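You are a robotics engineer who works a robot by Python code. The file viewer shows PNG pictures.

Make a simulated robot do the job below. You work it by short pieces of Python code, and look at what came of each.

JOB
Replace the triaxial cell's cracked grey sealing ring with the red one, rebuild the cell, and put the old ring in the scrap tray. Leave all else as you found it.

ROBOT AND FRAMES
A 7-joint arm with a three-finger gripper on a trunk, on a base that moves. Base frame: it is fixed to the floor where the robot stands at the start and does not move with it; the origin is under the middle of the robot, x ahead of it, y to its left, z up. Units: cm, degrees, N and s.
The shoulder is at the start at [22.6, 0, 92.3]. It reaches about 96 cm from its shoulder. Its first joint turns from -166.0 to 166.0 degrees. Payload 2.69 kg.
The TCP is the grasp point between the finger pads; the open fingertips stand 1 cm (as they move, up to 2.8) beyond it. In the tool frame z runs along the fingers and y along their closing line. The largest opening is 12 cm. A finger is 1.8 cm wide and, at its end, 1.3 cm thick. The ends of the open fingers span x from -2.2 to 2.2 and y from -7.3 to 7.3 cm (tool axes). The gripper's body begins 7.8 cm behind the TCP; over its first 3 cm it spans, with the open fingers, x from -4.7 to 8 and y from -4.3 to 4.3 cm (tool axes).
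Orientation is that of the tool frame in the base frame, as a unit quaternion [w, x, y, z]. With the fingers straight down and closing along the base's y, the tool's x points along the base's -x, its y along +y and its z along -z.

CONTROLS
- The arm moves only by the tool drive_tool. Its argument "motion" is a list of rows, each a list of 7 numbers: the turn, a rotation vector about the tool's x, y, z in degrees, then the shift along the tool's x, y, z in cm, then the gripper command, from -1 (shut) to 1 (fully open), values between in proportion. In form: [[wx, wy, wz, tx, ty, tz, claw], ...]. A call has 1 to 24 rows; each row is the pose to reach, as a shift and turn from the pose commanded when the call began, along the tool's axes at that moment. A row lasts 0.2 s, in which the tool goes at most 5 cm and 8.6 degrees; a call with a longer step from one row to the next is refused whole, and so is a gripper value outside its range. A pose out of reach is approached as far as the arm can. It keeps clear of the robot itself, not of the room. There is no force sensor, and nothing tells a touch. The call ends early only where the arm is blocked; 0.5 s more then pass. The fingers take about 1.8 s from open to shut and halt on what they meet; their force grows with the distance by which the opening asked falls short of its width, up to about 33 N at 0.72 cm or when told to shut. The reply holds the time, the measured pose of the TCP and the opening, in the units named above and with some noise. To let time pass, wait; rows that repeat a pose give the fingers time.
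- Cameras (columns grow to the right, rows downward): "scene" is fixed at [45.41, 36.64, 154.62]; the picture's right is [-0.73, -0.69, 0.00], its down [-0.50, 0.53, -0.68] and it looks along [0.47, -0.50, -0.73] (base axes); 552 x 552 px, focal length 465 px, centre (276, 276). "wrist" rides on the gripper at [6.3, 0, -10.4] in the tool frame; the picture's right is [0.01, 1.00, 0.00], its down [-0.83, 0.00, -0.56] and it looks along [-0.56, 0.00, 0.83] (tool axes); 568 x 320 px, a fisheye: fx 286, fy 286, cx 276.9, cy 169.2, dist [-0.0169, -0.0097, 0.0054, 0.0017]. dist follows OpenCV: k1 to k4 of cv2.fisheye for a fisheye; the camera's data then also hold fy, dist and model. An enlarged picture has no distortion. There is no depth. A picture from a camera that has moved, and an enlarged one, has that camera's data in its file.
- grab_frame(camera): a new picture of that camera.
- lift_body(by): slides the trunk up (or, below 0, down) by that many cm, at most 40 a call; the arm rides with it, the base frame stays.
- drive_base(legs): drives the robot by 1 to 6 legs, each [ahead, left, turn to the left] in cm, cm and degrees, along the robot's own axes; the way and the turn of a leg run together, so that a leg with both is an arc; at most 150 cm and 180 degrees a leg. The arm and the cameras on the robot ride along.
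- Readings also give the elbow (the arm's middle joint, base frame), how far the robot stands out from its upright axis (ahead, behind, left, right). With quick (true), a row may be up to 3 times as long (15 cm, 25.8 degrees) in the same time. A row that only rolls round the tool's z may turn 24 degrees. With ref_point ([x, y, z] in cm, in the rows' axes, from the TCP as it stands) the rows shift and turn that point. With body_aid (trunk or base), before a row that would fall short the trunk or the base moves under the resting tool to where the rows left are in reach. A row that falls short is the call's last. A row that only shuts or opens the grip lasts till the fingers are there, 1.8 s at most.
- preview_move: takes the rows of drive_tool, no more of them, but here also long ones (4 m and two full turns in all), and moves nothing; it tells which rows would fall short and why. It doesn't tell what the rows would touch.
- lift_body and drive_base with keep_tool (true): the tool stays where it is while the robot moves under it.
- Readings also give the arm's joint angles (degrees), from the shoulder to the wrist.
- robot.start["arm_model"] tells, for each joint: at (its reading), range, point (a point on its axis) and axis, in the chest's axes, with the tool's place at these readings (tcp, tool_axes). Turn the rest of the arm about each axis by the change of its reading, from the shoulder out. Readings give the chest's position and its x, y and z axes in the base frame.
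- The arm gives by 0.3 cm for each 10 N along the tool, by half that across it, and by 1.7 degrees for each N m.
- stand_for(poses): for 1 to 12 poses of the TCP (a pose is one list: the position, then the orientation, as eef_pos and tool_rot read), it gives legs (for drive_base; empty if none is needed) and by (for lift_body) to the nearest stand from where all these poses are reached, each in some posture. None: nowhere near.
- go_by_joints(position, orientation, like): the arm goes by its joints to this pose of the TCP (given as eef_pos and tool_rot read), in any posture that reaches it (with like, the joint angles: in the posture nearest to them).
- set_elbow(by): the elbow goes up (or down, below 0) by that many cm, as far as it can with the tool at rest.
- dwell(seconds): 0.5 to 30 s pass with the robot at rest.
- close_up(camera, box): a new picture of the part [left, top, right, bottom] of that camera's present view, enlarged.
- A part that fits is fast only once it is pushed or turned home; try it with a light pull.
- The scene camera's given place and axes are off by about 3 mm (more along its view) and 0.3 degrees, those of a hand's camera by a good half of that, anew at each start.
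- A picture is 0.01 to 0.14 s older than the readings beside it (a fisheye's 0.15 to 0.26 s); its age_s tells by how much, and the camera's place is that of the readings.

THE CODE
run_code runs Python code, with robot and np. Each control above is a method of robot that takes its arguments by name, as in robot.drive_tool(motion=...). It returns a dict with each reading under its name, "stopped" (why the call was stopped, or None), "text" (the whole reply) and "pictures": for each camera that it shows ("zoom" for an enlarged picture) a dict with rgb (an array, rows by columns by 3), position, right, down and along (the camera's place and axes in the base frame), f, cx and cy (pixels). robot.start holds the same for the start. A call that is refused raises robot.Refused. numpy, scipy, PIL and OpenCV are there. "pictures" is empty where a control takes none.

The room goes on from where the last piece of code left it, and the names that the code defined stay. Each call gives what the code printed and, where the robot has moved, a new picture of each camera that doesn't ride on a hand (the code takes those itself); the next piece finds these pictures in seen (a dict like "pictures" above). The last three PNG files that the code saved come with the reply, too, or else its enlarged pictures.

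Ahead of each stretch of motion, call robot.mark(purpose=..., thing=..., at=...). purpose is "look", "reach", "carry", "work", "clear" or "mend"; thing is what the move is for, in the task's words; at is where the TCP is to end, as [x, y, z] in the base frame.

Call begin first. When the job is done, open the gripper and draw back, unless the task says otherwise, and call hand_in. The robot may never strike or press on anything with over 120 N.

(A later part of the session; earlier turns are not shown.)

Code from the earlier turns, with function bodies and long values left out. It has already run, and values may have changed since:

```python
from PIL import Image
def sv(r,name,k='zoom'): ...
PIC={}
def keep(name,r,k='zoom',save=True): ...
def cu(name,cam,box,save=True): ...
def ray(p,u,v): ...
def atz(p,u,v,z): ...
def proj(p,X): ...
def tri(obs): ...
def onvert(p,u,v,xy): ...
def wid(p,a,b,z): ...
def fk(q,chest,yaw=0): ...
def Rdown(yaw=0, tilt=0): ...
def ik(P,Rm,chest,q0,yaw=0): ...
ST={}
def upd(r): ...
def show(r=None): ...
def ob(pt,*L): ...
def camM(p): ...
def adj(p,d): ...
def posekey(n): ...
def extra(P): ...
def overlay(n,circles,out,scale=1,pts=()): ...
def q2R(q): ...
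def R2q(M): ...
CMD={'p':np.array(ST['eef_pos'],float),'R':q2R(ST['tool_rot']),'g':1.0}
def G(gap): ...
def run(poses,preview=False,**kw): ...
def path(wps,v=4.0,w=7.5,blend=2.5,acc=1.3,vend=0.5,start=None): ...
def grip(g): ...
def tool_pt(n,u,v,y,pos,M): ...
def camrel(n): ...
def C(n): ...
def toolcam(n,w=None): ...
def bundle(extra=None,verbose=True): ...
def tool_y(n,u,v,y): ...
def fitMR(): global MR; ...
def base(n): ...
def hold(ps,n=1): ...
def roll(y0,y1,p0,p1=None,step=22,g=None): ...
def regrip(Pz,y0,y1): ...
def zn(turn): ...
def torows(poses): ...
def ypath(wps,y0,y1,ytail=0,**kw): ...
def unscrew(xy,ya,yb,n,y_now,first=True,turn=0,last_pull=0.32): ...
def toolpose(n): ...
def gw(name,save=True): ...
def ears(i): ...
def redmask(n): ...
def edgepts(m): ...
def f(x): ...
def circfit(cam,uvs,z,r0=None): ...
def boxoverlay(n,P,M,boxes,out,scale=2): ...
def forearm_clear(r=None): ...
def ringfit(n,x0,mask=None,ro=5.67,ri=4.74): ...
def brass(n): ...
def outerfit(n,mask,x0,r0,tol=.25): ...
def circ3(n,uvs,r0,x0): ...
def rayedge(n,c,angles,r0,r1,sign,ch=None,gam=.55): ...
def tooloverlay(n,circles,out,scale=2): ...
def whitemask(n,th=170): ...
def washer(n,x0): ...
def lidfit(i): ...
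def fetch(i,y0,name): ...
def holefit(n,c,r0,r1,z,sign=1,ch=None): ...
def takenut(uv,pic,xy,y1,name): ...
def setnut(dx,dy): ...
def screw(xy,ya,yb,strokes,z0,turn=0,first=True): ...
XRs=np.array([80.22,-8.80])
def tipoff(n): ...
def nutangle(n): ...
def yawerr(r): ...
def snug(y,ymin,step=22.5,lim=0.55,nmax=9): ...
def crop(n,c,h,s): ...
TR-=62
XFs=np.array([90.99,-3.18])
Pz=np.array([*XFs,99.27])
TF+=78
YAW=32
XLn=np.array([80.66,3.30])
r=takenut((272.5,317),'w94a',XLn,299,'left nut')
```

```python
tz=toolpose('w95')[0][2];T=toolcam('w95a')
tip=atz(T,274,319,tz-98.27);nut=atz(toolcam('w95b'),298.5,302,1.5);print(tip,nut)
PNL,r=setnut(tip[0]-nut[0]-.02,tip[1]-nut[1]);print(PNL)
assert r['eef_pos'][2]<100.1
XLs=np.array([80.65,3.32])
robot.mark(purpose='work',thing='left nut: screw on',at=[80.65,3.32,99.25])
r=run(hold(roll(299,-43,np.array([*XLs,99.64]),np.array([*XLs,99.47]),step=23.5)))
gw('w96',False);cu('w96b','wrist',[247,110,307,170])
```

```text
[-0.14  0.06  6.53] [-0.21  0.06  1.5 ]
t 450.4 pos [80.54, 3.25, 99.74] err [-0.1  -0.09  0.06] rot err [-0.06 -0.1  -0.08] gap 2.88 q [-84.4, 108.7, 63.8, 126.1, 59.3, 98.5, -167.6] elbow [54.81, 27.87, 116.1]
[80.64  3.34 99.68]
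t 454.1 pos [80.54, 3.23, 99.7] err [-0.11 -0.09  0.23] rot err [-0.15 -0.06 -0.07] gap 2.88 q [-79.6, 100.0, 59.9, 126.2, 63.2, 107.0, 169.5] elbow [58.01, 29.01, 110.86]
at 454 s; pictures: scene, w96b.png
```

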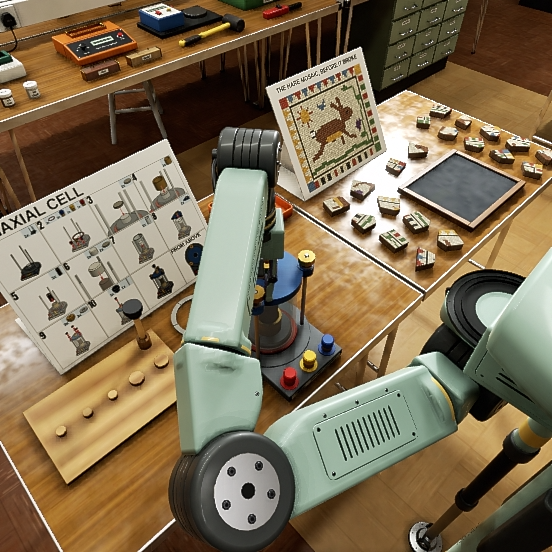

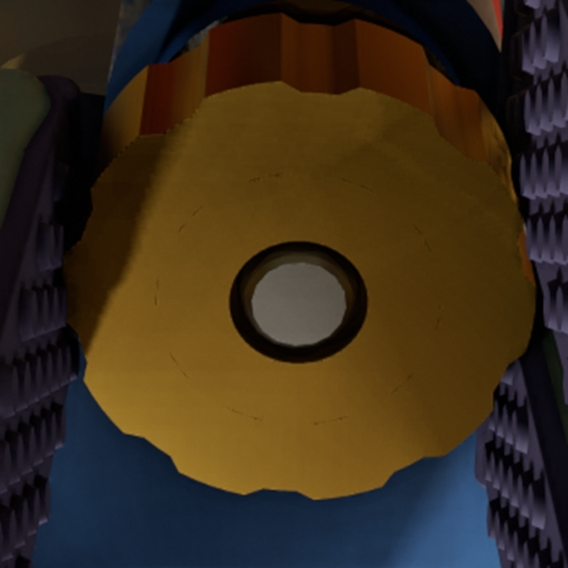

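```python
TL,r=screw(XLs,299,-43,3,99.75,turn=342,first=False);print(TL)
assert not r.get('bad')
Pz=np.array([*XLs,99.27]);regrip(Pz,-43,190)
r=run(roll(190,108,Pz,Pz-[0,0,.03],step=21));TL+=82;YAW=108
gw('w97',False);cu('w97b','wrist',[247,110,307,170])
Y2=snug(YAW,-43,step=19,nmax=3,lim=.6);TL+=YAW-Y2;YAW=Y2;print(TL)
cu('s97','scene',[222,220,362,400])
```

```text
t 459.1 pos [80.58, 3.32, 99.64] err [-0.07  0.    0.01] rot err [ 0.35 -0.08 -0.18] gap 2.88 q [-86.7, 113.3, 65.6, 126.3, 57.3, 94.3, -165.0] elbow [53.73, 27.3, 118.49]
t 462.7 pos [80.4, 3.3, 99.58] err [-0.25 -0.02  0.1 ] rot err [-0.04 -0.11 -0.07] gap 2.84 q [-80.4, 100.7, 60.7, 126.5, 63.1, 105.9, 170.0] elbow [57.58, 28.6, 111.89]
t 468.3 pos [80.48, 3.35, 99.5] err [-0.17  0.03 -0.01] rot err [ 0.24 -0.27  0.23] gap 2.9 q [-86.5, 112.5, 65.3, 126.5, 57.7, 94.7, -165.7] elbow [53.52, 27.17, 118.15]
t 471.9 pos [80.45, 3.26, 99.55] err [-0.2  -0.06  0.19] rot err [-0.04 -0.11 -0.18] gap 2.88 q [-79.8, 99.6, 60.5, 126.7, 63.8, 106.8, 169.4] elbow [57.71, 28.94, 111.14]
t 477.3 pos [80.52, 3.4, 99.3] err [-0.13  0.08 -0.09] rot err [0.21 0.14 0.23] gap 2.83 q [-86.5, 113.0, 66.0, 126.5, 57.5, 94.1, -165.4] elbow [53.68, 27.02, 118.64]
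t 481.0 pos [80.59, 3.41, 99.27] err [-0.06  0.09  0.03] rot err [-0.11  0.04 -0.07] gap 2.83 q [-80.5, 100.9, 61.2, 126.6, 63.2, 105.4, 170.2] elbow [57.2, 28.78, 111.59]
1368
t 485.1 pos [80.56, 3.39, 99.27] err [-0.09  0.07  0.  ] rot err [ 0.01 -0.11  0.1 ] gap 2.87 q [-86.4, 112.3, 65.8, 126.8, 58.0, 94.4, -56.8] elbow [53.71, 27.08, 118.04]
t 486.5 pos [80.62, 3.42, 99.15] err [-0.03  0.1  -0.09] rot err [-0.13 -0.19  0.55] gap 2.87 q [-83.4, 105.9, 63.7, 126.7, 61.2, 100.1, 21.5] elbow [55.67, 28.21, 114.78]
t 487.2 pos [80.62, 3.23, 99.21] err [-0.03 -0.09 -0.03] rot err [ 0.16 -0.33  0.35] gap 2.86 q [-82.9, 105.8, 63.3, 126.6, 61.3, 100.6, 40.2] elbow [55.56, 28.05, 114.34]
   yaw 89 give 0.35
t 488.0 pos [80.6, 3.17, 99.23] err [-0.05 -0.15  0.  ] rot err [-0.19 -0.13  0.72] gap 2.86 q [-82.8, 105.2, 63.1, 126.7, 61.3, 100.9, 58.5] elbow [55.67, 28.46, 113.98]
   yaw 70 give 0.72
1488
at 488 s; pictures: scene, w97b.png, cmp.png, s97.png
```

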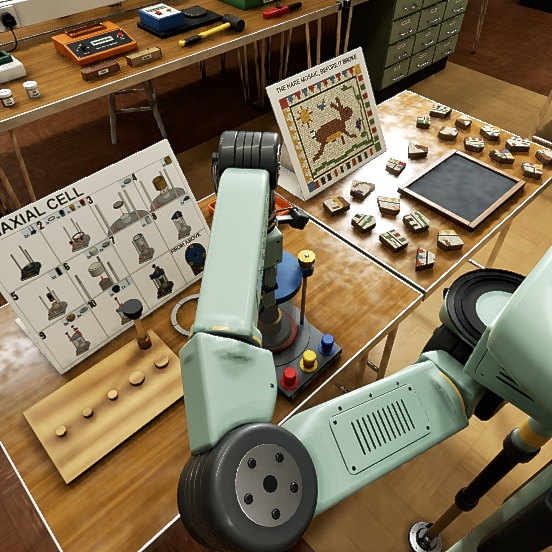

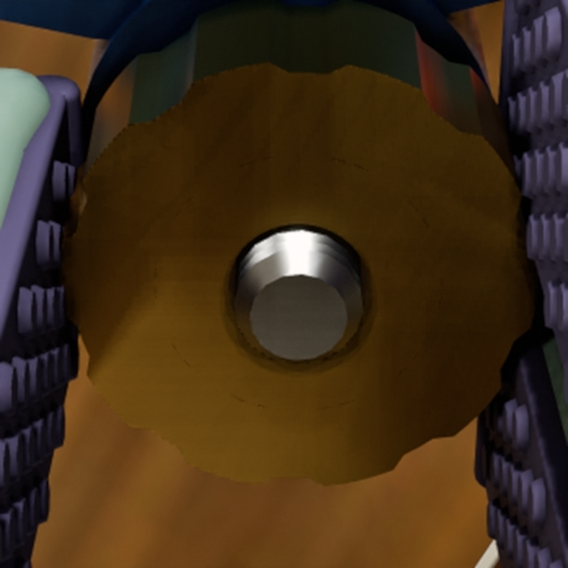

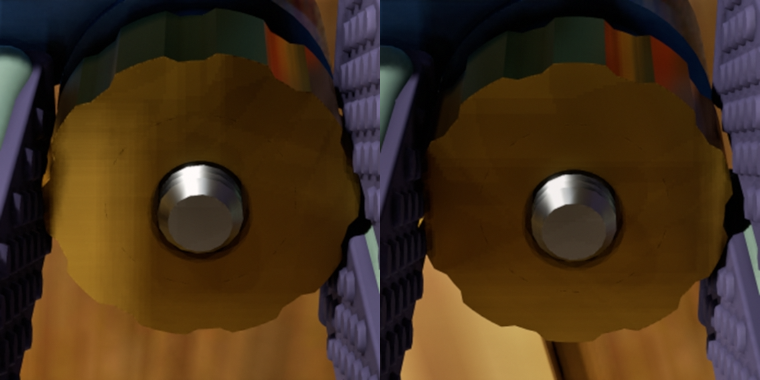

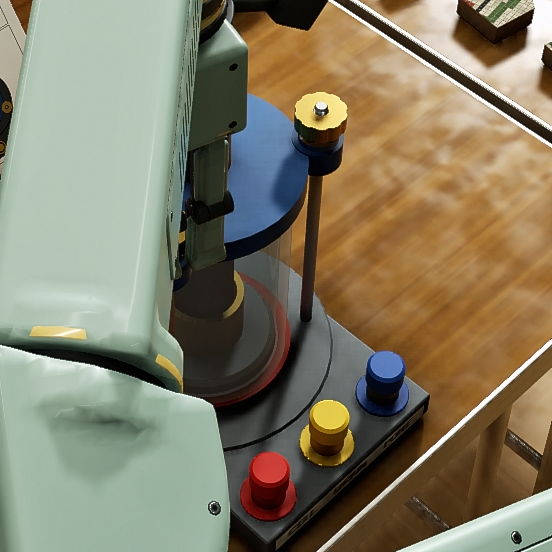

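```python
A=PIC['wub']['rgb'].copy()
Y2=snug(YAW,-43,step=19,nmax=1,lim=2);TL+=YAW-Y2;YAW=Y2;print(TL)
Image.fromarray(np.hstack([A,PIC['wub']['rgb']])).save('cmp.png')
cu('s98','scene',[265,315,355,405],False)
Image.fromarray(np.hstack([PIC['s0v']['rgb'],PIC['s98']['rgb']])).save('a.png')
```

```text
t 488.8 pos [80.58, 3.2, 99.22] err [-0.07 -0.12 -0.01] rot err [-0.21 -0.36  0.85] gap 2.9 q [-82.9, 105.2, 63.0, 126.9, 61.4, 100.8, 77.4] elbow [55.89, 28.35, 114.13]
   yaw 51 give 0.85
1507
at 489 s; pictures: scene, cmp.png, a.png
```

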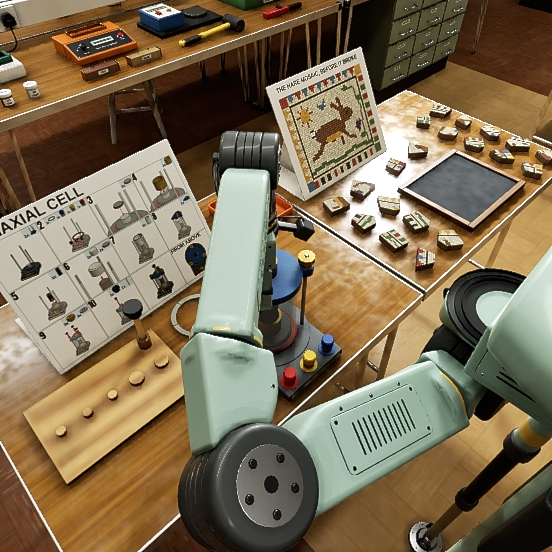

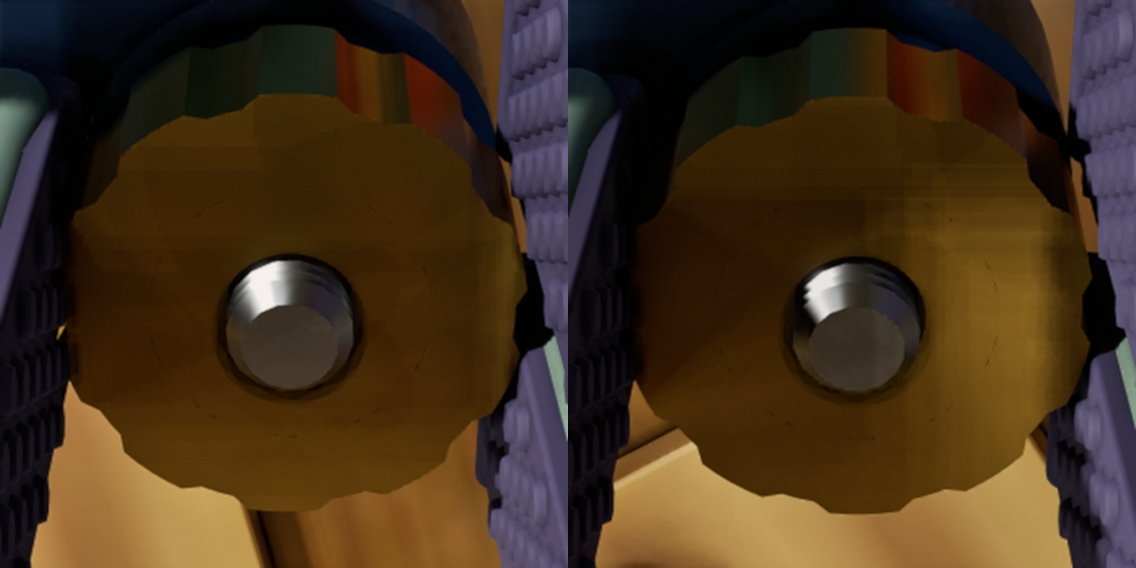

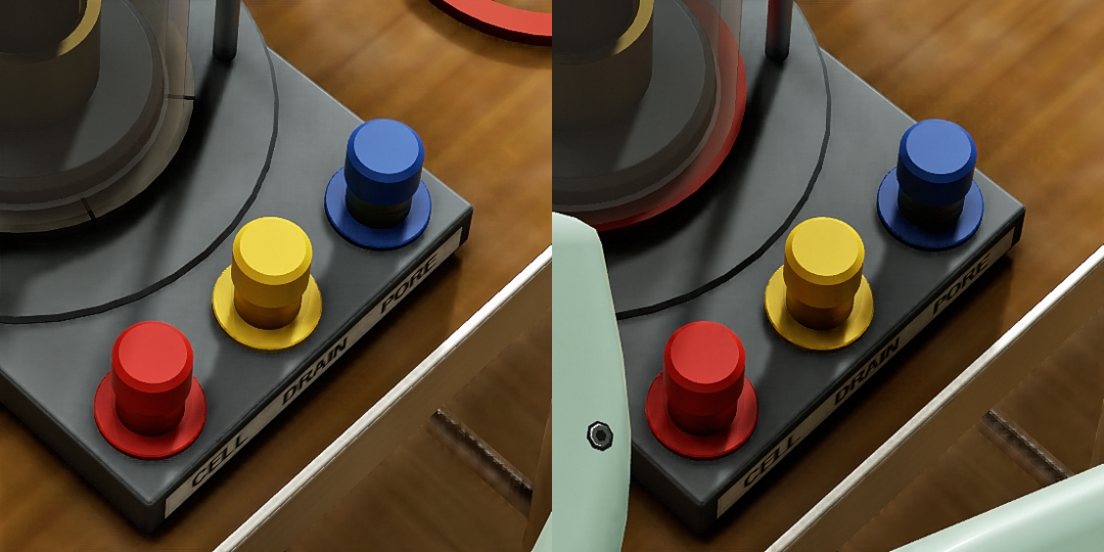

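```python
def hop(xy,y0,y1,name):
    p=CMD['p'].copy()
    robot.mark(purpose='reach',thing=name,at=[float(xy[0]),float(xy[1]),99.25])
    run([(p,CMD['R'],G(4.5))])
    ps=ypath([([p[0],p[1],102.8],None),([*xy,102.8],None),([*xy,99.25],None,1.3)],y0,y1,ytail=2,blend=1.5,v=3.2)
    r=run(hold(ps))
    gw('wu',False);return cu('wua','wrist',[215,75,345,205])
hop(XRs+[0.02,0],YAW,90,'right nut');YAW=90
```

```text
t 489.5 pos [80.56, 3.41, 99.19] err [-0.09  0.09 -0.04] rot err [ 0.26 -0.   -0.18] gap 4.49 q [-82.7, 105.2, 63.1, 126.8, 61.5, 101.3, 78.3] elbow [56.06, 28.32, 114.03]
t 491.9 pos [80.17, -8.88, 99.09] err [-0.07 -0.08 -0.16] rot err [ 0.32 -0.16 -0.16] gap 4.49 q [-65.2, 110.4, 63.5, 128.6, 57.8, 96.7, 19.8] elbow [65.35, 23.25, 116.91]
at 492 s; pictures: scene, wua.png
```

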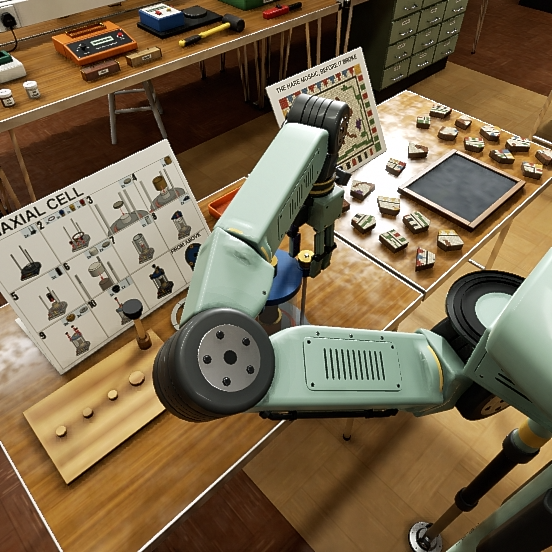

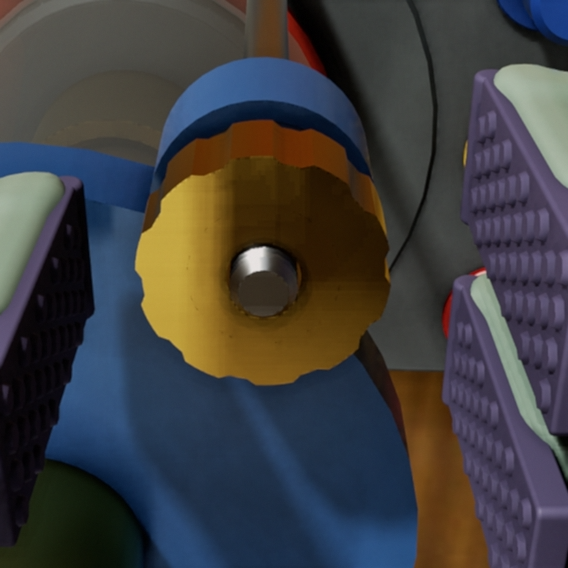

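```python
P=CMD['p']+CMD['R']@np.array([0,-0.09,0])
robot.mark(purpose='work',thing='right nut: tighten',at=[float(v) for v in P])
run([(P,CMD['R'],G(2.0))])
Y2=snug(YAW,-60,step=17,nmax=4,lim=.62);TR+=YAW-Y2;YAW=Y2;print(TR)
```

```text
t 493.1 pos [80.17, -8.87, 99.18] err [-0.16 -0.07 -0.07] rot err [ 0.08 -0.4  -0.08] gap 2.84 q [-65.3, 110.2, 63.4, 128.6, 58.0, 96.4, 20.0] elbow [65.03, 23.75, 116.88]
t 494.0 pos [80.22, -8.9, 99.18] err [-0.11 -0.1  -0.06] rot err [ 0.07 -0.09  0.49] gap 2.89 q [-63.4, 106.8, 62.3, 128.4, 59.5, 99.8, 34.5] elbow [66.09, 23.64, 114.82]
   yaw 73 give 0.49
t 494.7 pos [80.16, -8.95, 99.13] err [-0.17 -0.15 -0.11] rot err [-0.36 -0.06  0.46] gap 2.86 q [-63.2, 105.9, 62.3, 128.8, 59.8, 99.9, 51.0] elbow [66.76, 23.8, 114.44]
   yaw 56 give 0.46
t 495.4 pos [80.11, -8.93, 99.13] err [-0.22 -0.13 -0.11] rot err [ 0.11 -0.32  1.24] gap 2.88 q [-63.2, 106.2, 62.3, 129.0, 59.9, 99.9, 67.2] elbow [66.52, 24.02, 114.63]
   yaw 39 give 1.24
1507.9
at 495 s; pictures: scene, cmp.png
```

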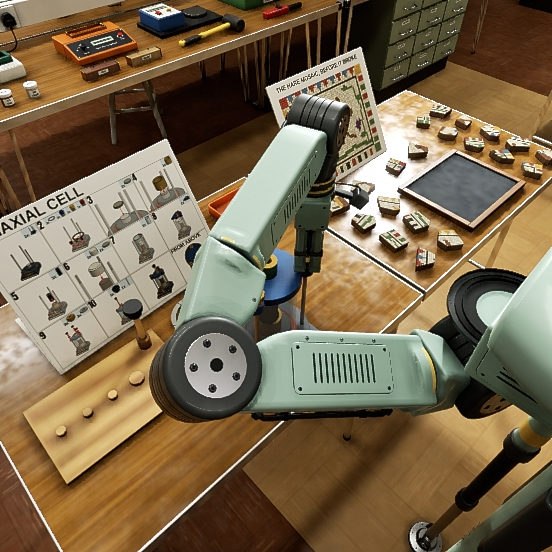

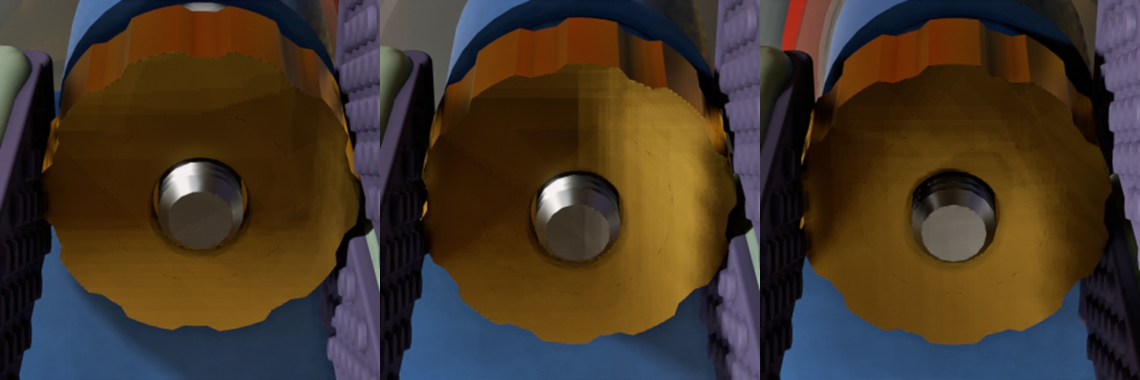

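```python
hop(XFs+[0.04,0],YAW,60,'far nut');YAW=60
T=toolcam('wua')
robot.mark(purpose='work',thing='far nut: tighten',at=[float(v) for v in CMD['p']])
run([(CMD['p'],CMD['R'],G(2.0))])
Y2=snug(YAW,-43,step=17,nmax=4,lim=.68);TF+=YAW-Y2;YAW=Y2;print(TF)
cu('s99','scene',[222,220,322,320])
```

```text
t 496.1 pos [80.2, -8.8, 99.14] err [-0.13  0.   -0.1 ] rot err [ 0.11 -0.32  0.15] gap 4.45 q [-63.1, 106.0, 62.2, 128.9, 60.1, 100.2, 68.3] elbow [66.64, 23.83, 114.47]
t 498.5 pos [90.81, -3.19, 99.27] err [-0.22 -0.01  0.02] rot err [-0.04 -0.16  0.  ] gap 4.45 q [-62.2, 107.0, 71.3, 110.8, 67.3, 100.4, 66.2] elbow [67.23, 23.21, 115.05]
t 499.9 pos [90.89, -3.26, 99.35] err [-0.14 -0.08  0.1 ] rot err [-0.08 -0.31  0.  ] gap 2.92 q [-62.1, 107.1, 71.3, 110.8, 67.3, 100.2, 66.1] elbow [67.39, 23.61, 114.82]
t 500.7 pos [90.86, -3.25, 99.35] err [-0.17 -0.07  0.1 ] rot err [-0.17 -0.19  0.79] gap 2.92 q [-61.3, 104.8, 70.0, 110.7, 68.7, 102.5, 81.5] elbow [67.85, 23.44, 113.65]
   yaw 43 give 0.79
1467
at 501 s; pictures: scene, wua.png, cmp.png, s99.png
```

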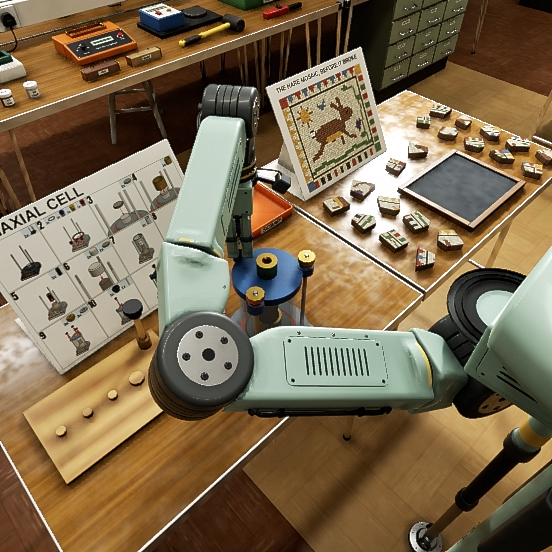

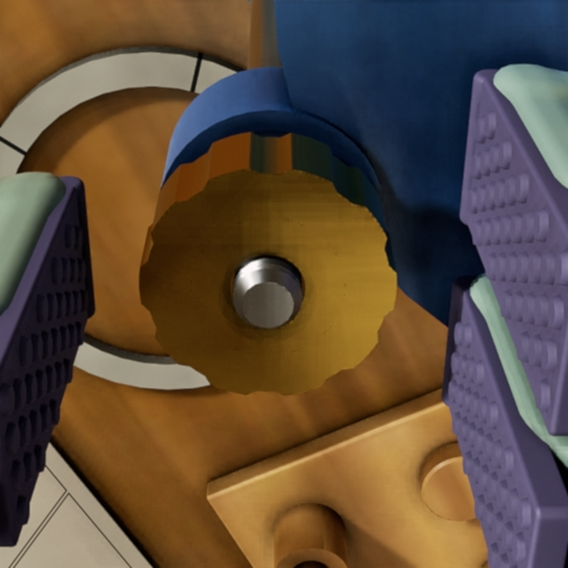

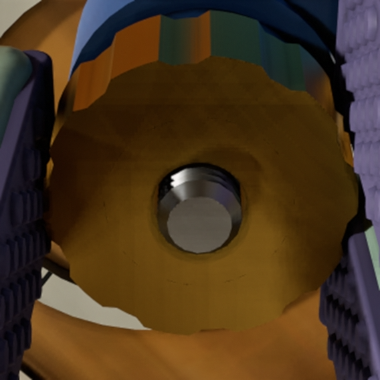

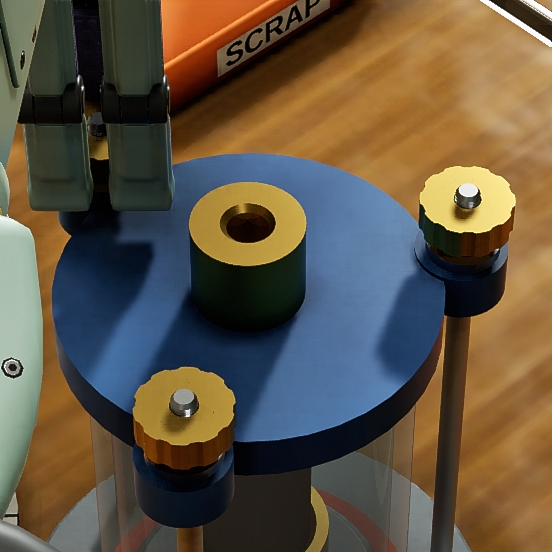

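```python
Y2=snug(YAW,-43,step=17,nmax=1,lim=2);TF+=YAW-Y2;YAW=Y2;print(TF)
cu('s100','scene',[95,280,185,370])
```

```text
t 501.4 pos [90.84, -3.11, 99.24] err [-0.19  0.07 -0.  ] rot err [-0.09 -0.14  1.18] gap 2.83 q [-61.6, 105.8, 70.5, 110.6, 68.0, 101.7, 98.6] elbow [67.79, 23.08, 114.08]
   yaw 26 give 1.18
1484
at 501 s; pictures: scene, cmp.png, s100.png
```

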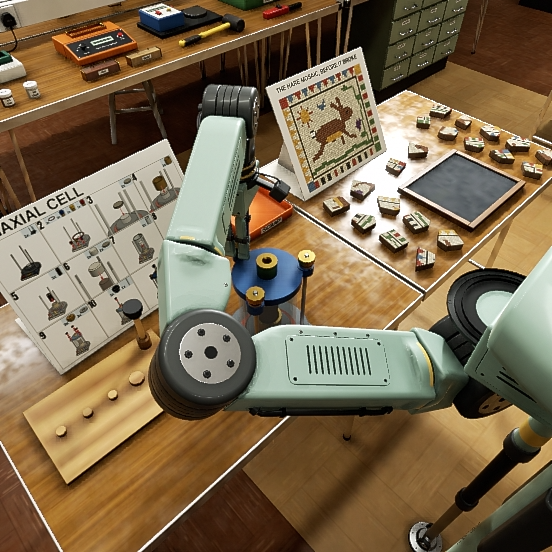

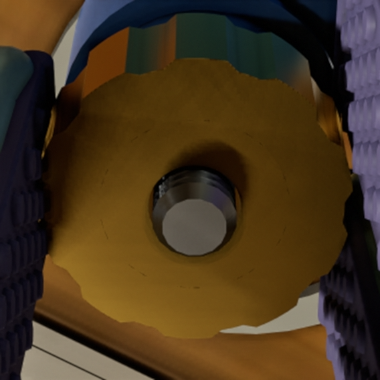

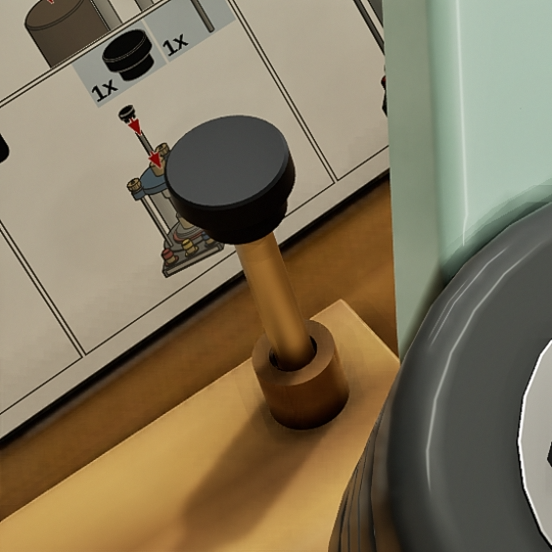

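```python
robot.mark(purpose='clear',thing='far nut',at=[91,-3.2,103])
p=CMD['p'].copy();run([(p,CMD['R'],G(4.5))])
robot.mark(purpose='reach',thing='piston knob',at=[100.15,15.7,87.7])
ps=ypath([([p[0],p[1],103.5],G(4.6)),([98.5,12.5,102.5],G(5.6)),([100.15,15.7,98],None),([100.15,15.7,93.2],None),([100.15,15.7,92.5],None,.6)],YAW,0,ytail=2,blend=2.5)
print(len(ps),run(ps,preview=True)['text'])
r=run(hold(ps,2))
gw('w101');cu('w101a','wrist',[215,55,345,185]);cu('s101top','scene',[222,220,322,320])
```

```text
t 502.1 pos [90.89, -3.16, 99.34] err [-0.14  0.02  0.1 ] rot err [-0.09 -0.14  0.02] gap 4.42 q [-61.5, 105.7, 70.4, 110.4, 68.1, 102.0, 99.7] elbow [67.78, 23.47, 113.95]
12 every row is in reach
t 505.0 pos [99.96, 15.62, 92.62] err [-0.19 -0.08  0.12] rot err [0.   0.11 0.34] gap 5.58 q [-66.6, 101.0, 82.5, 86.6, 79.4, 98.2, 157.9] elbow [65.62, 25.92, 110.62]
at 505 s; pictures: scene, w101.png, w101a.png, s101top.png
```

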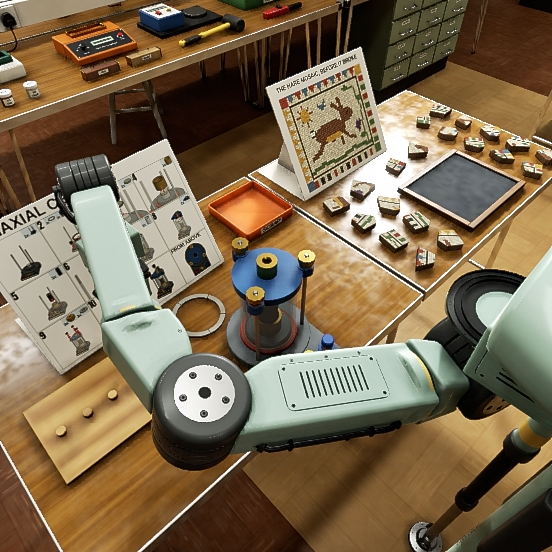

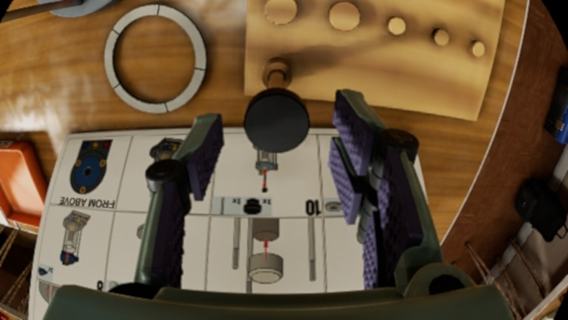

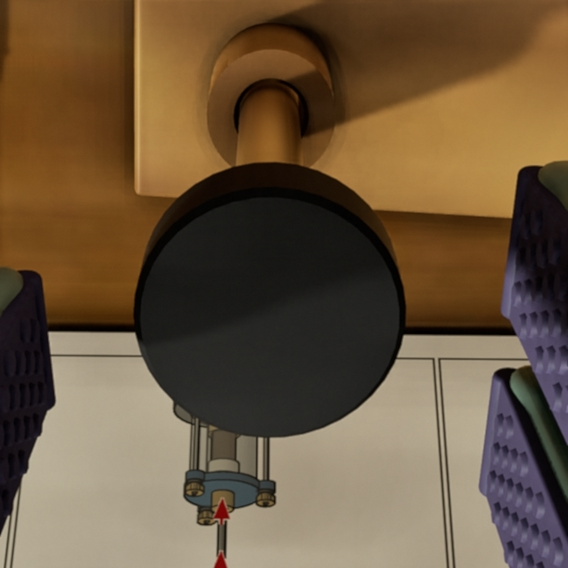

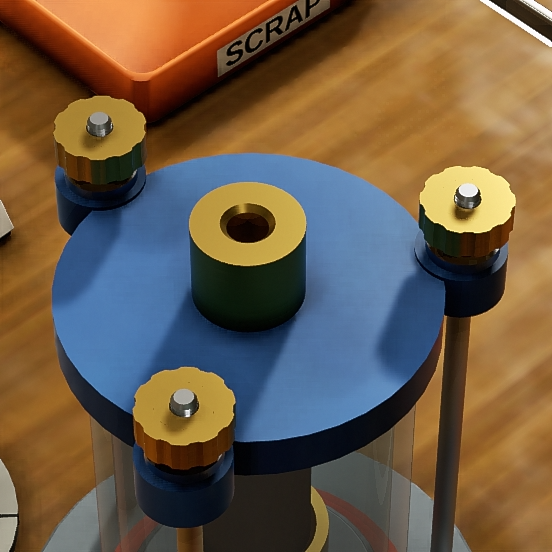

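```python
x,e=circ3('w101a',[(134,312),(406,312),(270,437),(270,187)],1.8,[0,0,3.8]);print(x,e,toolpose('w101')[0][2]-x[2])
PG=CMD['p']+CMD['R']@np.array([x[0]+.08,x[1]-.04,0]);PG[2]=87.7;print(PG)
run(path([(PG,None,G(4.8))],v=1.7)+[(PG,CMD['R'],G(2.8))])
BX=np.array([84.12,-2.80])
robot.mark(purpose='carry',thing='piston back into the lid',at=[84.12,-2.8,103.3])
ps=path([(PG+[0,0,4],None,None,1.5),([PG[0],PG[1],105],None,None),([93,7,112.2],None,None),([*BX,112.4],None,None),([*BX,111.3],None,None,.6)],v=3.8,acc=1.1,blend=2.5)
print(len(ps),run(ps,preview=True)['text']);print(np.array([p for p,_,_ in ps])[6:])
```

```text
[-0.29 -0.04  3.62] 0.000267439499913813 88.94883194732577
[100.36  15.62  87.7 ]
t 507.3 pos [100.33, 15.72, 87.89] err [-0.03  0.1   0.19] rot err [0.34 0.   0.  ] gap 3.39 q [-66.8, 97.6, 85.7, 88.5, 82.7, 94.6, 157.4] elbow [65.65, 26.18, 107.87]
18 every row is in reach
[[100.33  15.58 103.29]
 [ 99.28  14.36 106.02]
 [ 97.32  12.06 107.98]
 [ 95.34   9.74 109.91]
 [ 93.32   7.39 111.67]
 [ 91.01   4.81 112.24]
 [ 88.59   2.13 112.3 ]
 [ 86.44  -0.24 112.35]
 [ 84.96  -1.87 112.38]
 [ 84.23  -2.68 112.28]
 [ 84.12  -2.8  111.86]
 [ 84.12  -2.8  111.3 ]]
at 507 s; pictures: scene
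```

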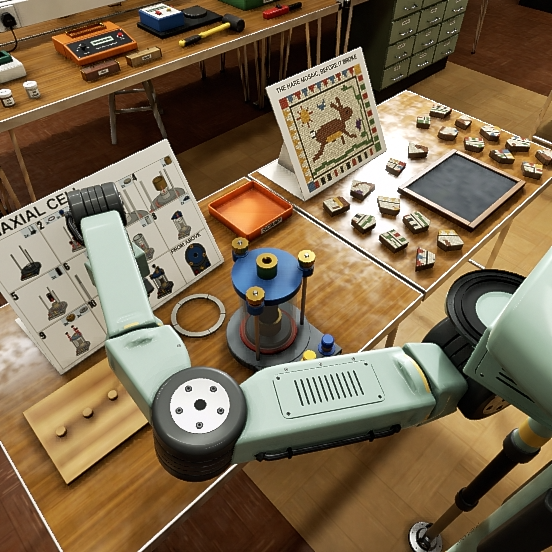

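```python
r=run(hold(ps,2))
gw('w102',False);cu('w102a','wrist',[235,40,315,120]);cu('w102b','wrist',[200,90,360,250],False);cu('s102','scene',[230,205,310,285])
Image.fromarray(np.hstack([PIC['w4a']['rgb'],PIC['w102b']['rgb']])).save('cmp.png')
```

```text
t 511.4 pos [83.82, -2.74, 111.34] err [-0.3   0.06  0.04] rot err [0.34 0.   0.  ] gap 3.39 q [-68.9, 117.2, 56.3, 108.4, 51.6, 109.1, 125.2] elbow [62.3, 22.71, 121.3]
at 511 s; pictures: scene, w102a.png, s102.png, cmp.png
```

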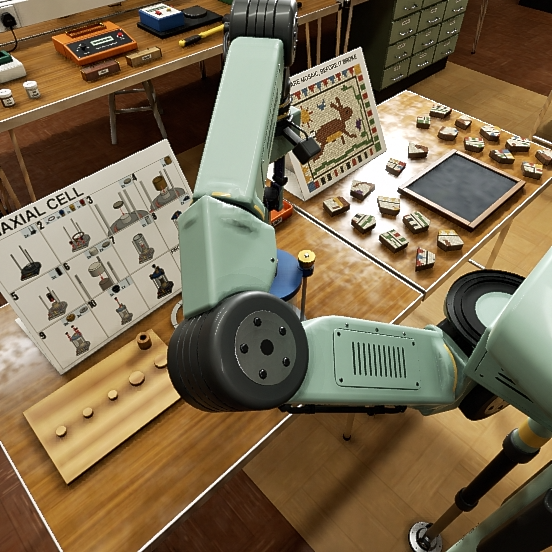

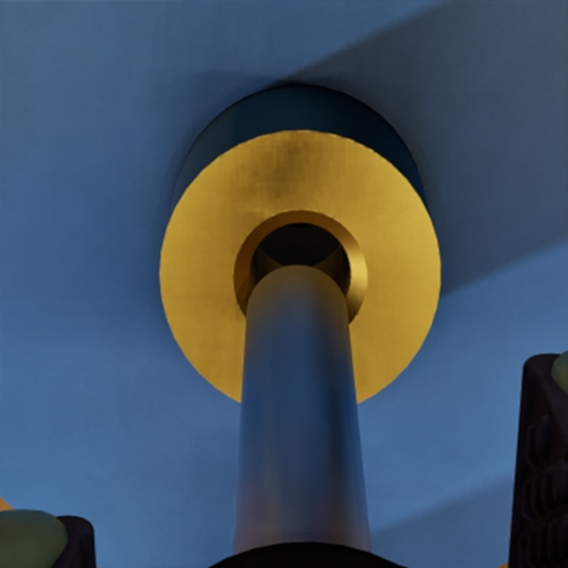

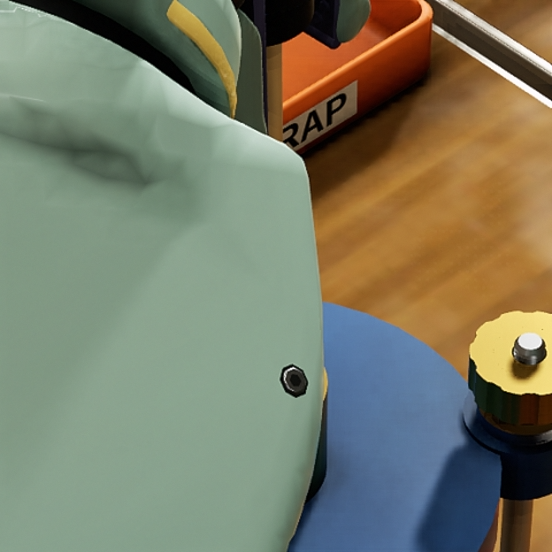

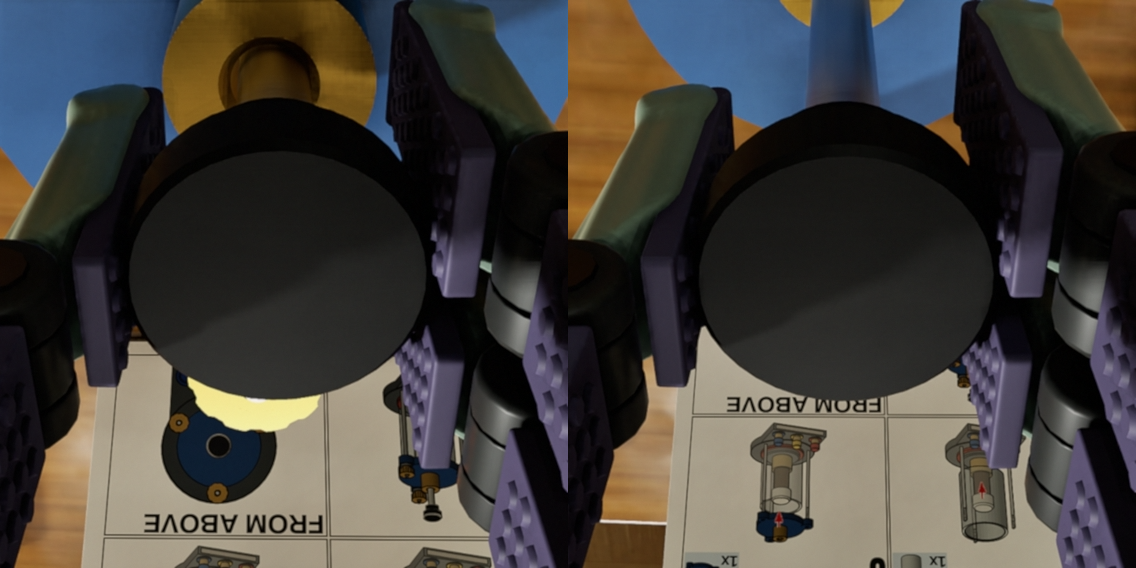

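```python
b,e=circ3('w102a',[(160,275),(441,275),(300,130),(190,185),(412,187)],1.8,[0,0,12.7]);print('boss',b,e)
T=toolcam('w102a');ne=atz(T,297,264,10.85);tip=ne-[0.58,0,0];print('tip',tip)
ne0=atz(toolcam('w7a'),290,289,10.85);print('tip first time',ne0-[0.58,0,0])
k=atz(toolcam('w102b'),278,278,-1.1);print('knob',k,atz(toolcam('w4a'),278,275,-1.1))
P,M=toolpose('w102');axis=M@(tip-k);axis/=np.linalg.norm(axis);print('axis in base',axis*100,'tip',P+M@tip,'bore',P+M@b)
```

```text
boss [-0.16 -0.01 12.88] 0.0045264534882236696
tip [-0.   -0.05 10.85]
tip first time [-0.29 -0.13 10.85]
knob [ 0.03  0.03 -1.1 ] [ 0.07  0.03 -1.1 ]
axis in base [   0.21   -0.15 -100.  ] tip [ 83.9   -2.77 100.49] bore [84.05 -2.71 98.46]
at 511 s; pictures: none, as the robot has not moved
```

```python
PP=CMD['p']+[0.14,0.05,0]
r=run(path([([PP[0],PP[1],110.3],None,None,.8),([PP[0],PP[1],108.3],None,None,.7)],v=.8,blend=.3))
assert r['eef_pos'][2]<108.65
r=run(hold(path([([PP[0],PP[1],104.2],None,None),([PP[0],PP[1],103.05],None,None,.45)],v=1.5,blend=.3),2))
gw('w103',False);cu('w103a','wrist',[200,90,360,250],False);cu('s103','scene',[222,220,322,320],False)
Image.fromarray(np.hstack([PIC['w4a']['rgb'],PIC['w103a']['rgb']])).save('cmp.png')
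Image.fromarray(np.hstack([PIC['s0top']['rgb'],PIC['s103']['rgb']])).save('a.png')
```

```text
t 512.8 pos [84.09, -2.6, 108.23] err [-0.17  0.15 -0.07] rot err [0.23 0.11 0.  ] gap 3.39 q [-69.3, 114.5, 58.4, 112.3, 54.0, 106.7, 124.3] elbow [62.47, 23.63, 119.39]
t 514.4 pos [84.22, -2.72, 103.38] err [-0.04  0.03  0.33] rot err [0.23 0.   0.  ] gap 3.39 q [-70.1, 110.9, 62.7, 118.3, 58.1, 102.2, 122.9] elbow [62.4, 24.62, 117.53]
at 514 s; pictures: scene, cmp.png, a.png
```

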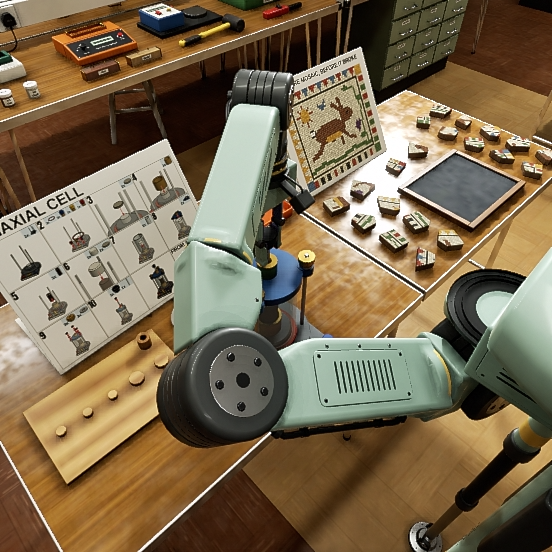

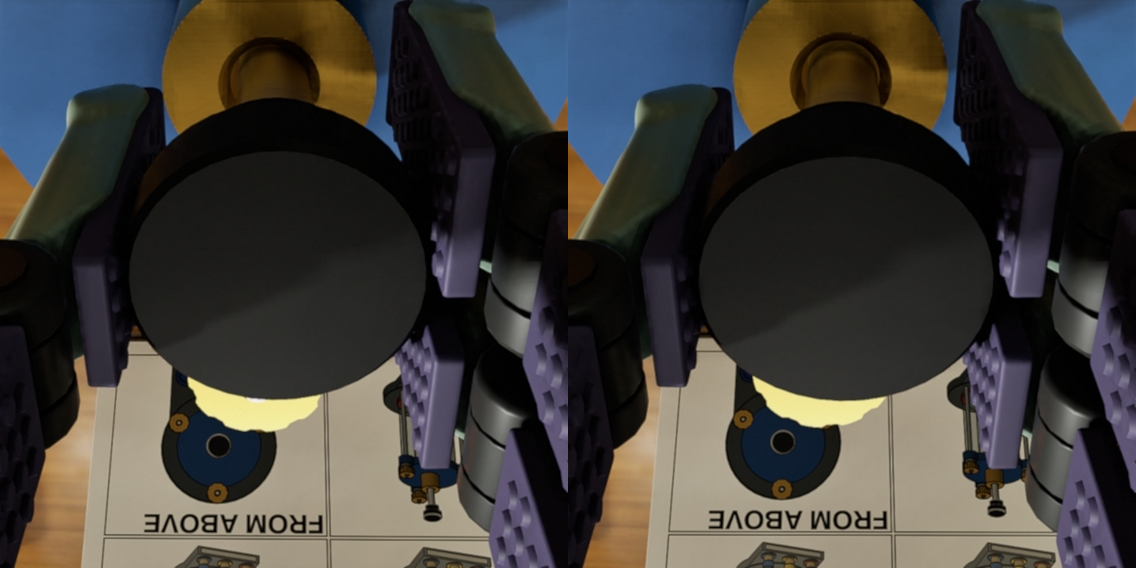

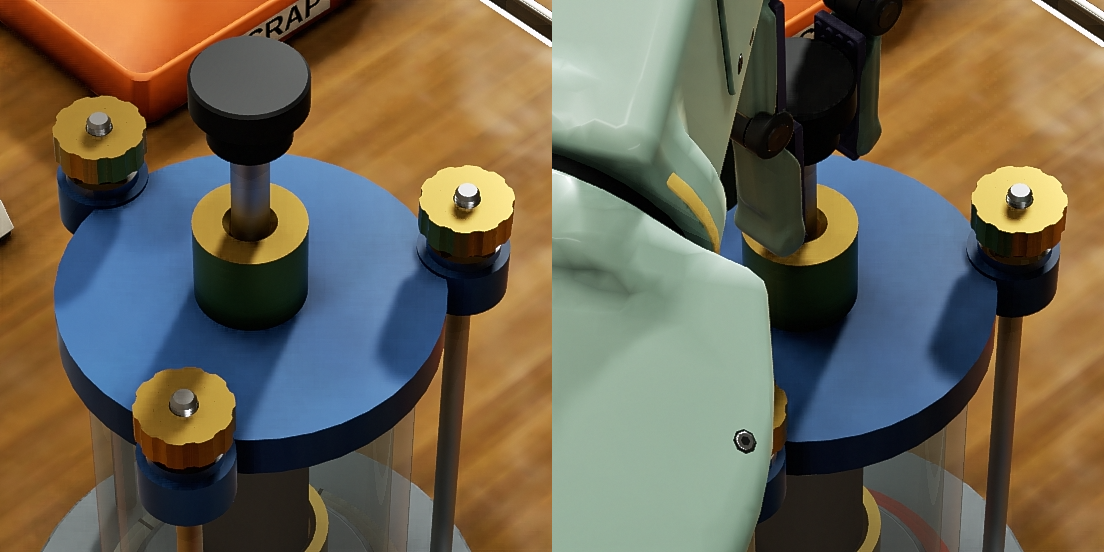

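```python
print(CMD); print({k:v for k,v in ST.items() if k not in ('pictures','text')})
r=robot.grab_frame(camera='scene')
from PIL import Image
Image.fromarray(r['pictures']['scene']['rgb']).resize((1104,1104),Image.LANCZOS).save('s_now.png')
```

```text
{'p': array([ 84.26,  -2.75, 103.05]), 'R': array([[-1.,  0.,  0.],
       [ 0.,  1.,  0.],
       [ 0.,  0., -1.]]), 'g': -0.5333333333333334}
{'stopped': None, 'time_s': 514.4, 'eef_pos': [84.22, -2.72, 103.38], 'tool_rot': [0.0, 0.0, 1.0, 0.002], 'finger_gap': 3.39, 'joint angles': [-70.1, 110.9, 62.7, 118.3, 58.1, 102.2, 122.9], 'elbow': [62.4, 24.62, 117.53], 'trunk travel left (down, up)': [-60.8, 0.5], 'robot x, y, heading': [25.65, -4.78, -0.5], 'stands out': [63.4, 30.6, 37.1, 30.6], 'chest position': [38.33, -5.11, 103.23], 'chest axes': [[1.0, -0.0041, 0.0003], [0.0041, 1.0, 0.0], [-0.0003, 0.0, 1.0]], "joints allow a turn about the tool's z of": [50.0, -30.0]}
at 514 s; pictures: s_now.png
```

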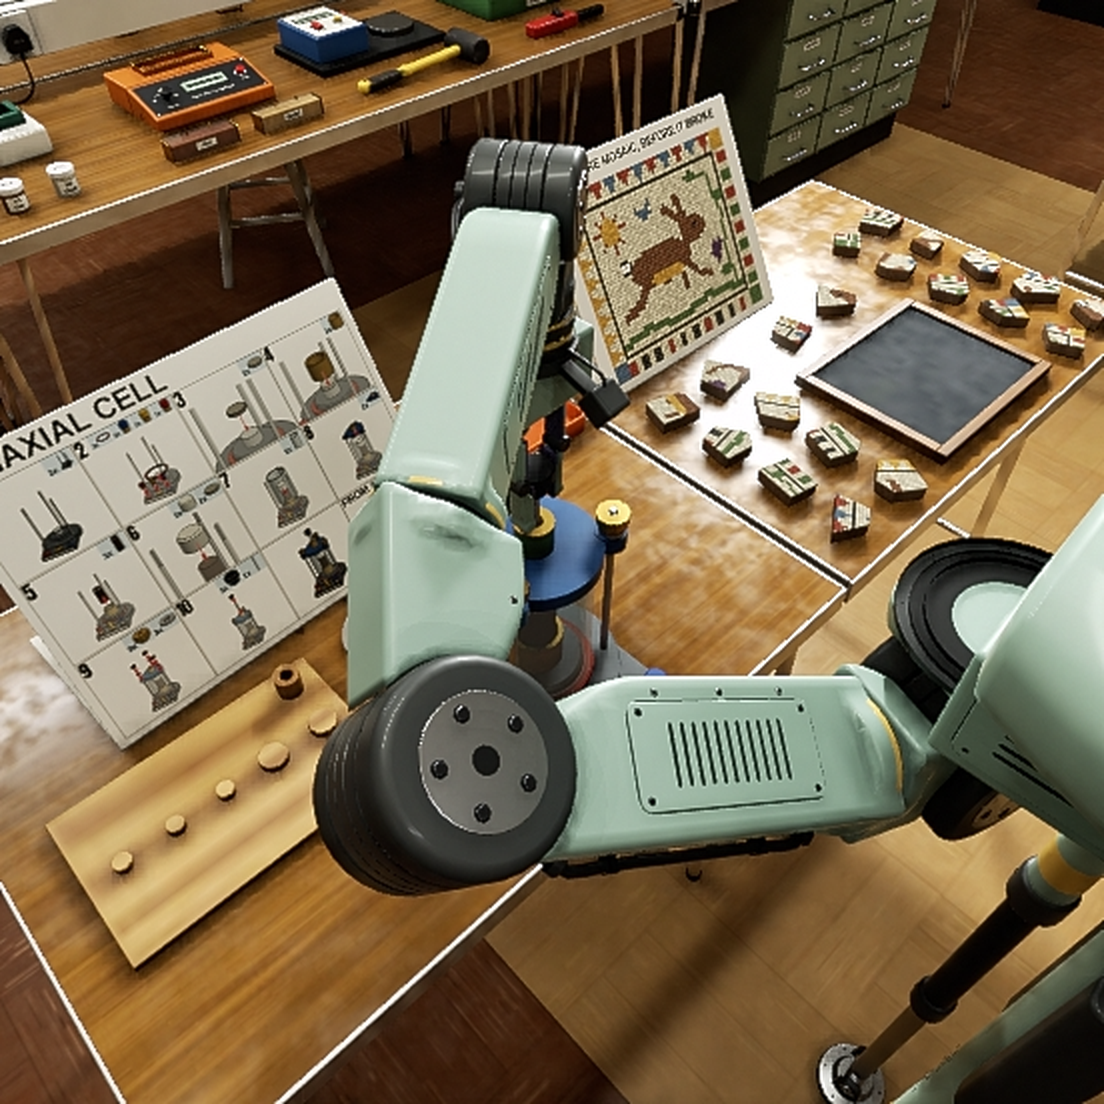

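```python
print(list(PIC.keys()))
print(robot.start['arm_model'])
cu('s_camh','scene',[240,150,340,250])
cu('s_wr','scene',[190,50,330,190])
```

```text
['w0a', 'w0b', 's0v', 's0top', 's0bot', 's0cell', 's0board', 's0', 'w0', 's0ring', 's0tray', 'w0c', 'w1', 'w1z', 'w2', 'w2a', 'w2b', 'w2c', 's2g', 'w2d', 'w2e', 'w2f', 'w2g', 's0card', 'w3', 'w3a', 'w3b', 'w3c', 'w3d', 'w4', 'w4a', 'w5', 'w5a', 's5', 'w6', 'w6a', 's6', 'w7', 'w7a', 's7', 'w7b', 'w8', 'w8a', 'w8b', 'w9', 'w9a', 's9', 'w9b', 'w9c', 'w9d', 'w10', 'w10a', 'w11', 'w11a', 'w12', 'w12a', 's12', 'w12b', 'w13', 'w13a', 'w13b', 'w14', 'w14b', 'w15', 'w15b', 'w16', 'w16b', 'w17', 'w17b', 'w18', 'w18b', 'w19', 'w19b', 'w19a', 'w20', 'w20b', 'w21', 'w21a', 's21', 'w21b', 'w21c', 'w22', 'w22a', 's22top', 'w23', 'w23a', 's23', 'wu', 'wub', 'w24', 'w24a', 'w25', 'w25a', 'w26', 'w26a', 's26top', 'w27', 'w27a', 'w28', 'w28a', 'w28R', 'w28L', 'w28F', 'w29', 'w29R', 'w29L', 'w29F', 's29top', 'w30', 'w30R', 'w30L', 'w30F', 's30', 'w31', 'w31R', 'w31L', 'w31F', 's31', 'w31c', 's31b', 's31t', 'w32', 'w32a', 's32', 'w32R', 'w32L', 'w33', 'w34', 'w34a', 's34', 'w35', 's35', 'w36', 's36b', 's36t', 's36h', 'w37', 'w37a', 'w38', 'w38a', 'w39', 'w39a', 's39', 'w40', 'w40a', 's40', 'w41', 'w41a', 's41', 'w42', 'w42a', 'w43', 'w43a', 'w44', 'w44a', 's44', 'w45', 'w45a', 's45', 'w46', 'w46a', 's46', 'w47', 'w47a', 's47', 'w48', 'w48a', 's48', 'w49', 'w49a', 'w50', 'w50L', 'w50R', 'w51', 'w51L', 'w51R', 's51', 'w52', 'w53', 's53', 'w54', 'w55', 's55', 'w56', 'w56a', 'w57', 'w57a', 's57', 's57all', 'w58', 'w58a', 'w59', 'w59a', 'w60', 'w60a', 'w61', 'w61a', 'w62', 'w62a', 's62', 'w63', 'w63a', 's63', 'w64', 'w64a', 'w65', 'w65a', 'w65b', 's65', 'w66', 'w66a', 'w66b', 's66', 'w67', 'w67a', 's67', 'w68', 'w68a', 'w68b', 's68', 'w69', 'w69a',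 's69', 'w70', 'w70a', 'w71', 'w71a', 's71', 'w72', 'w72a', 'w72b', 'w73', 'w73a', 's73', 'w74', 'w74a', 's74', 's74t', 'w75', 'w75a', 's75', 'w76', 'w76R', 'w76L', 'w76F', 's76', 'w77', 'w77R', 'w77L', 'w77F', 's77', 'w78', 'w78R', 'w78L', 'w78F', 'w79', 'w79R', 'w79L', 'w79F', 's79top', 'w80', 'w80a', 's80top', 'w81', 'w81a', 'w81b', 's81', 'w82', 'w82b', 'w83', 'w83b', 's83', 's84', 's85', 'w85', 'w85b', 'w85a', 's86', 's87', 'w88', 'w88a', 's88top', 'w89', 'w89a', 'w89b', 'w90', 'w90b', 'w91', 'w91b', 'w92', 'w92b', 'w93', 'w93b', 's93', 'w94', 'w94a', 's94top', 'w95', 'w95a', 'w95b', 'w96', 'w96b', 'w97', 'w97b', 's97', 's98', 'wua', 's99', 's100', 'w101', 'w101a', 's101top', 'w102', 'w102a', 'w102b', 's102', 'w103', 'w103a', 's103']
{'at': [-49.95, 103.84, 52.16, 116.75, 57.82, 115.11, 101.02], 'range': [[-164.0, 164.0], [-66.0, 124.0], [-147.0, 147.0], [2.0, 147.0], [-164.0, 164.0], [-115.0, 115.0], [-172.0, 172.0]], 'point': [[10.0, 0.0, 10.0], [10.0, 0.0, 0.0], [16.75, 8.03, 2.58], [34.29, 24.57, 10.71], [39.08, 15.69, 17.3], [43.34, -6.07, 27.69], [43.34, -6.07, 20.69]], 'axis': [[0.0, 0.0, -1.0], [0.7654, -0.6435, 0.0], [0.6248, 0.7432, 0.2392], [0.5912, -0.2502, -0.7668], [0.1742, -0.8886, 0.4243], [0.9814, 0.192, -0.0006], [-0.0006, 0.0, -1.0]], 'slides': [False, False, False, False, False, False, False], 'tcp': [43.33, -6.07, 4.15], 'tool_axes': [[-1.0, -0.0008, 0.0006], [-0.0008, 1.0, 0.0], [-0.0006, 0.0, -1.0]]}
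at 514 s; pictures: s_camh.png, s_wr.png
```

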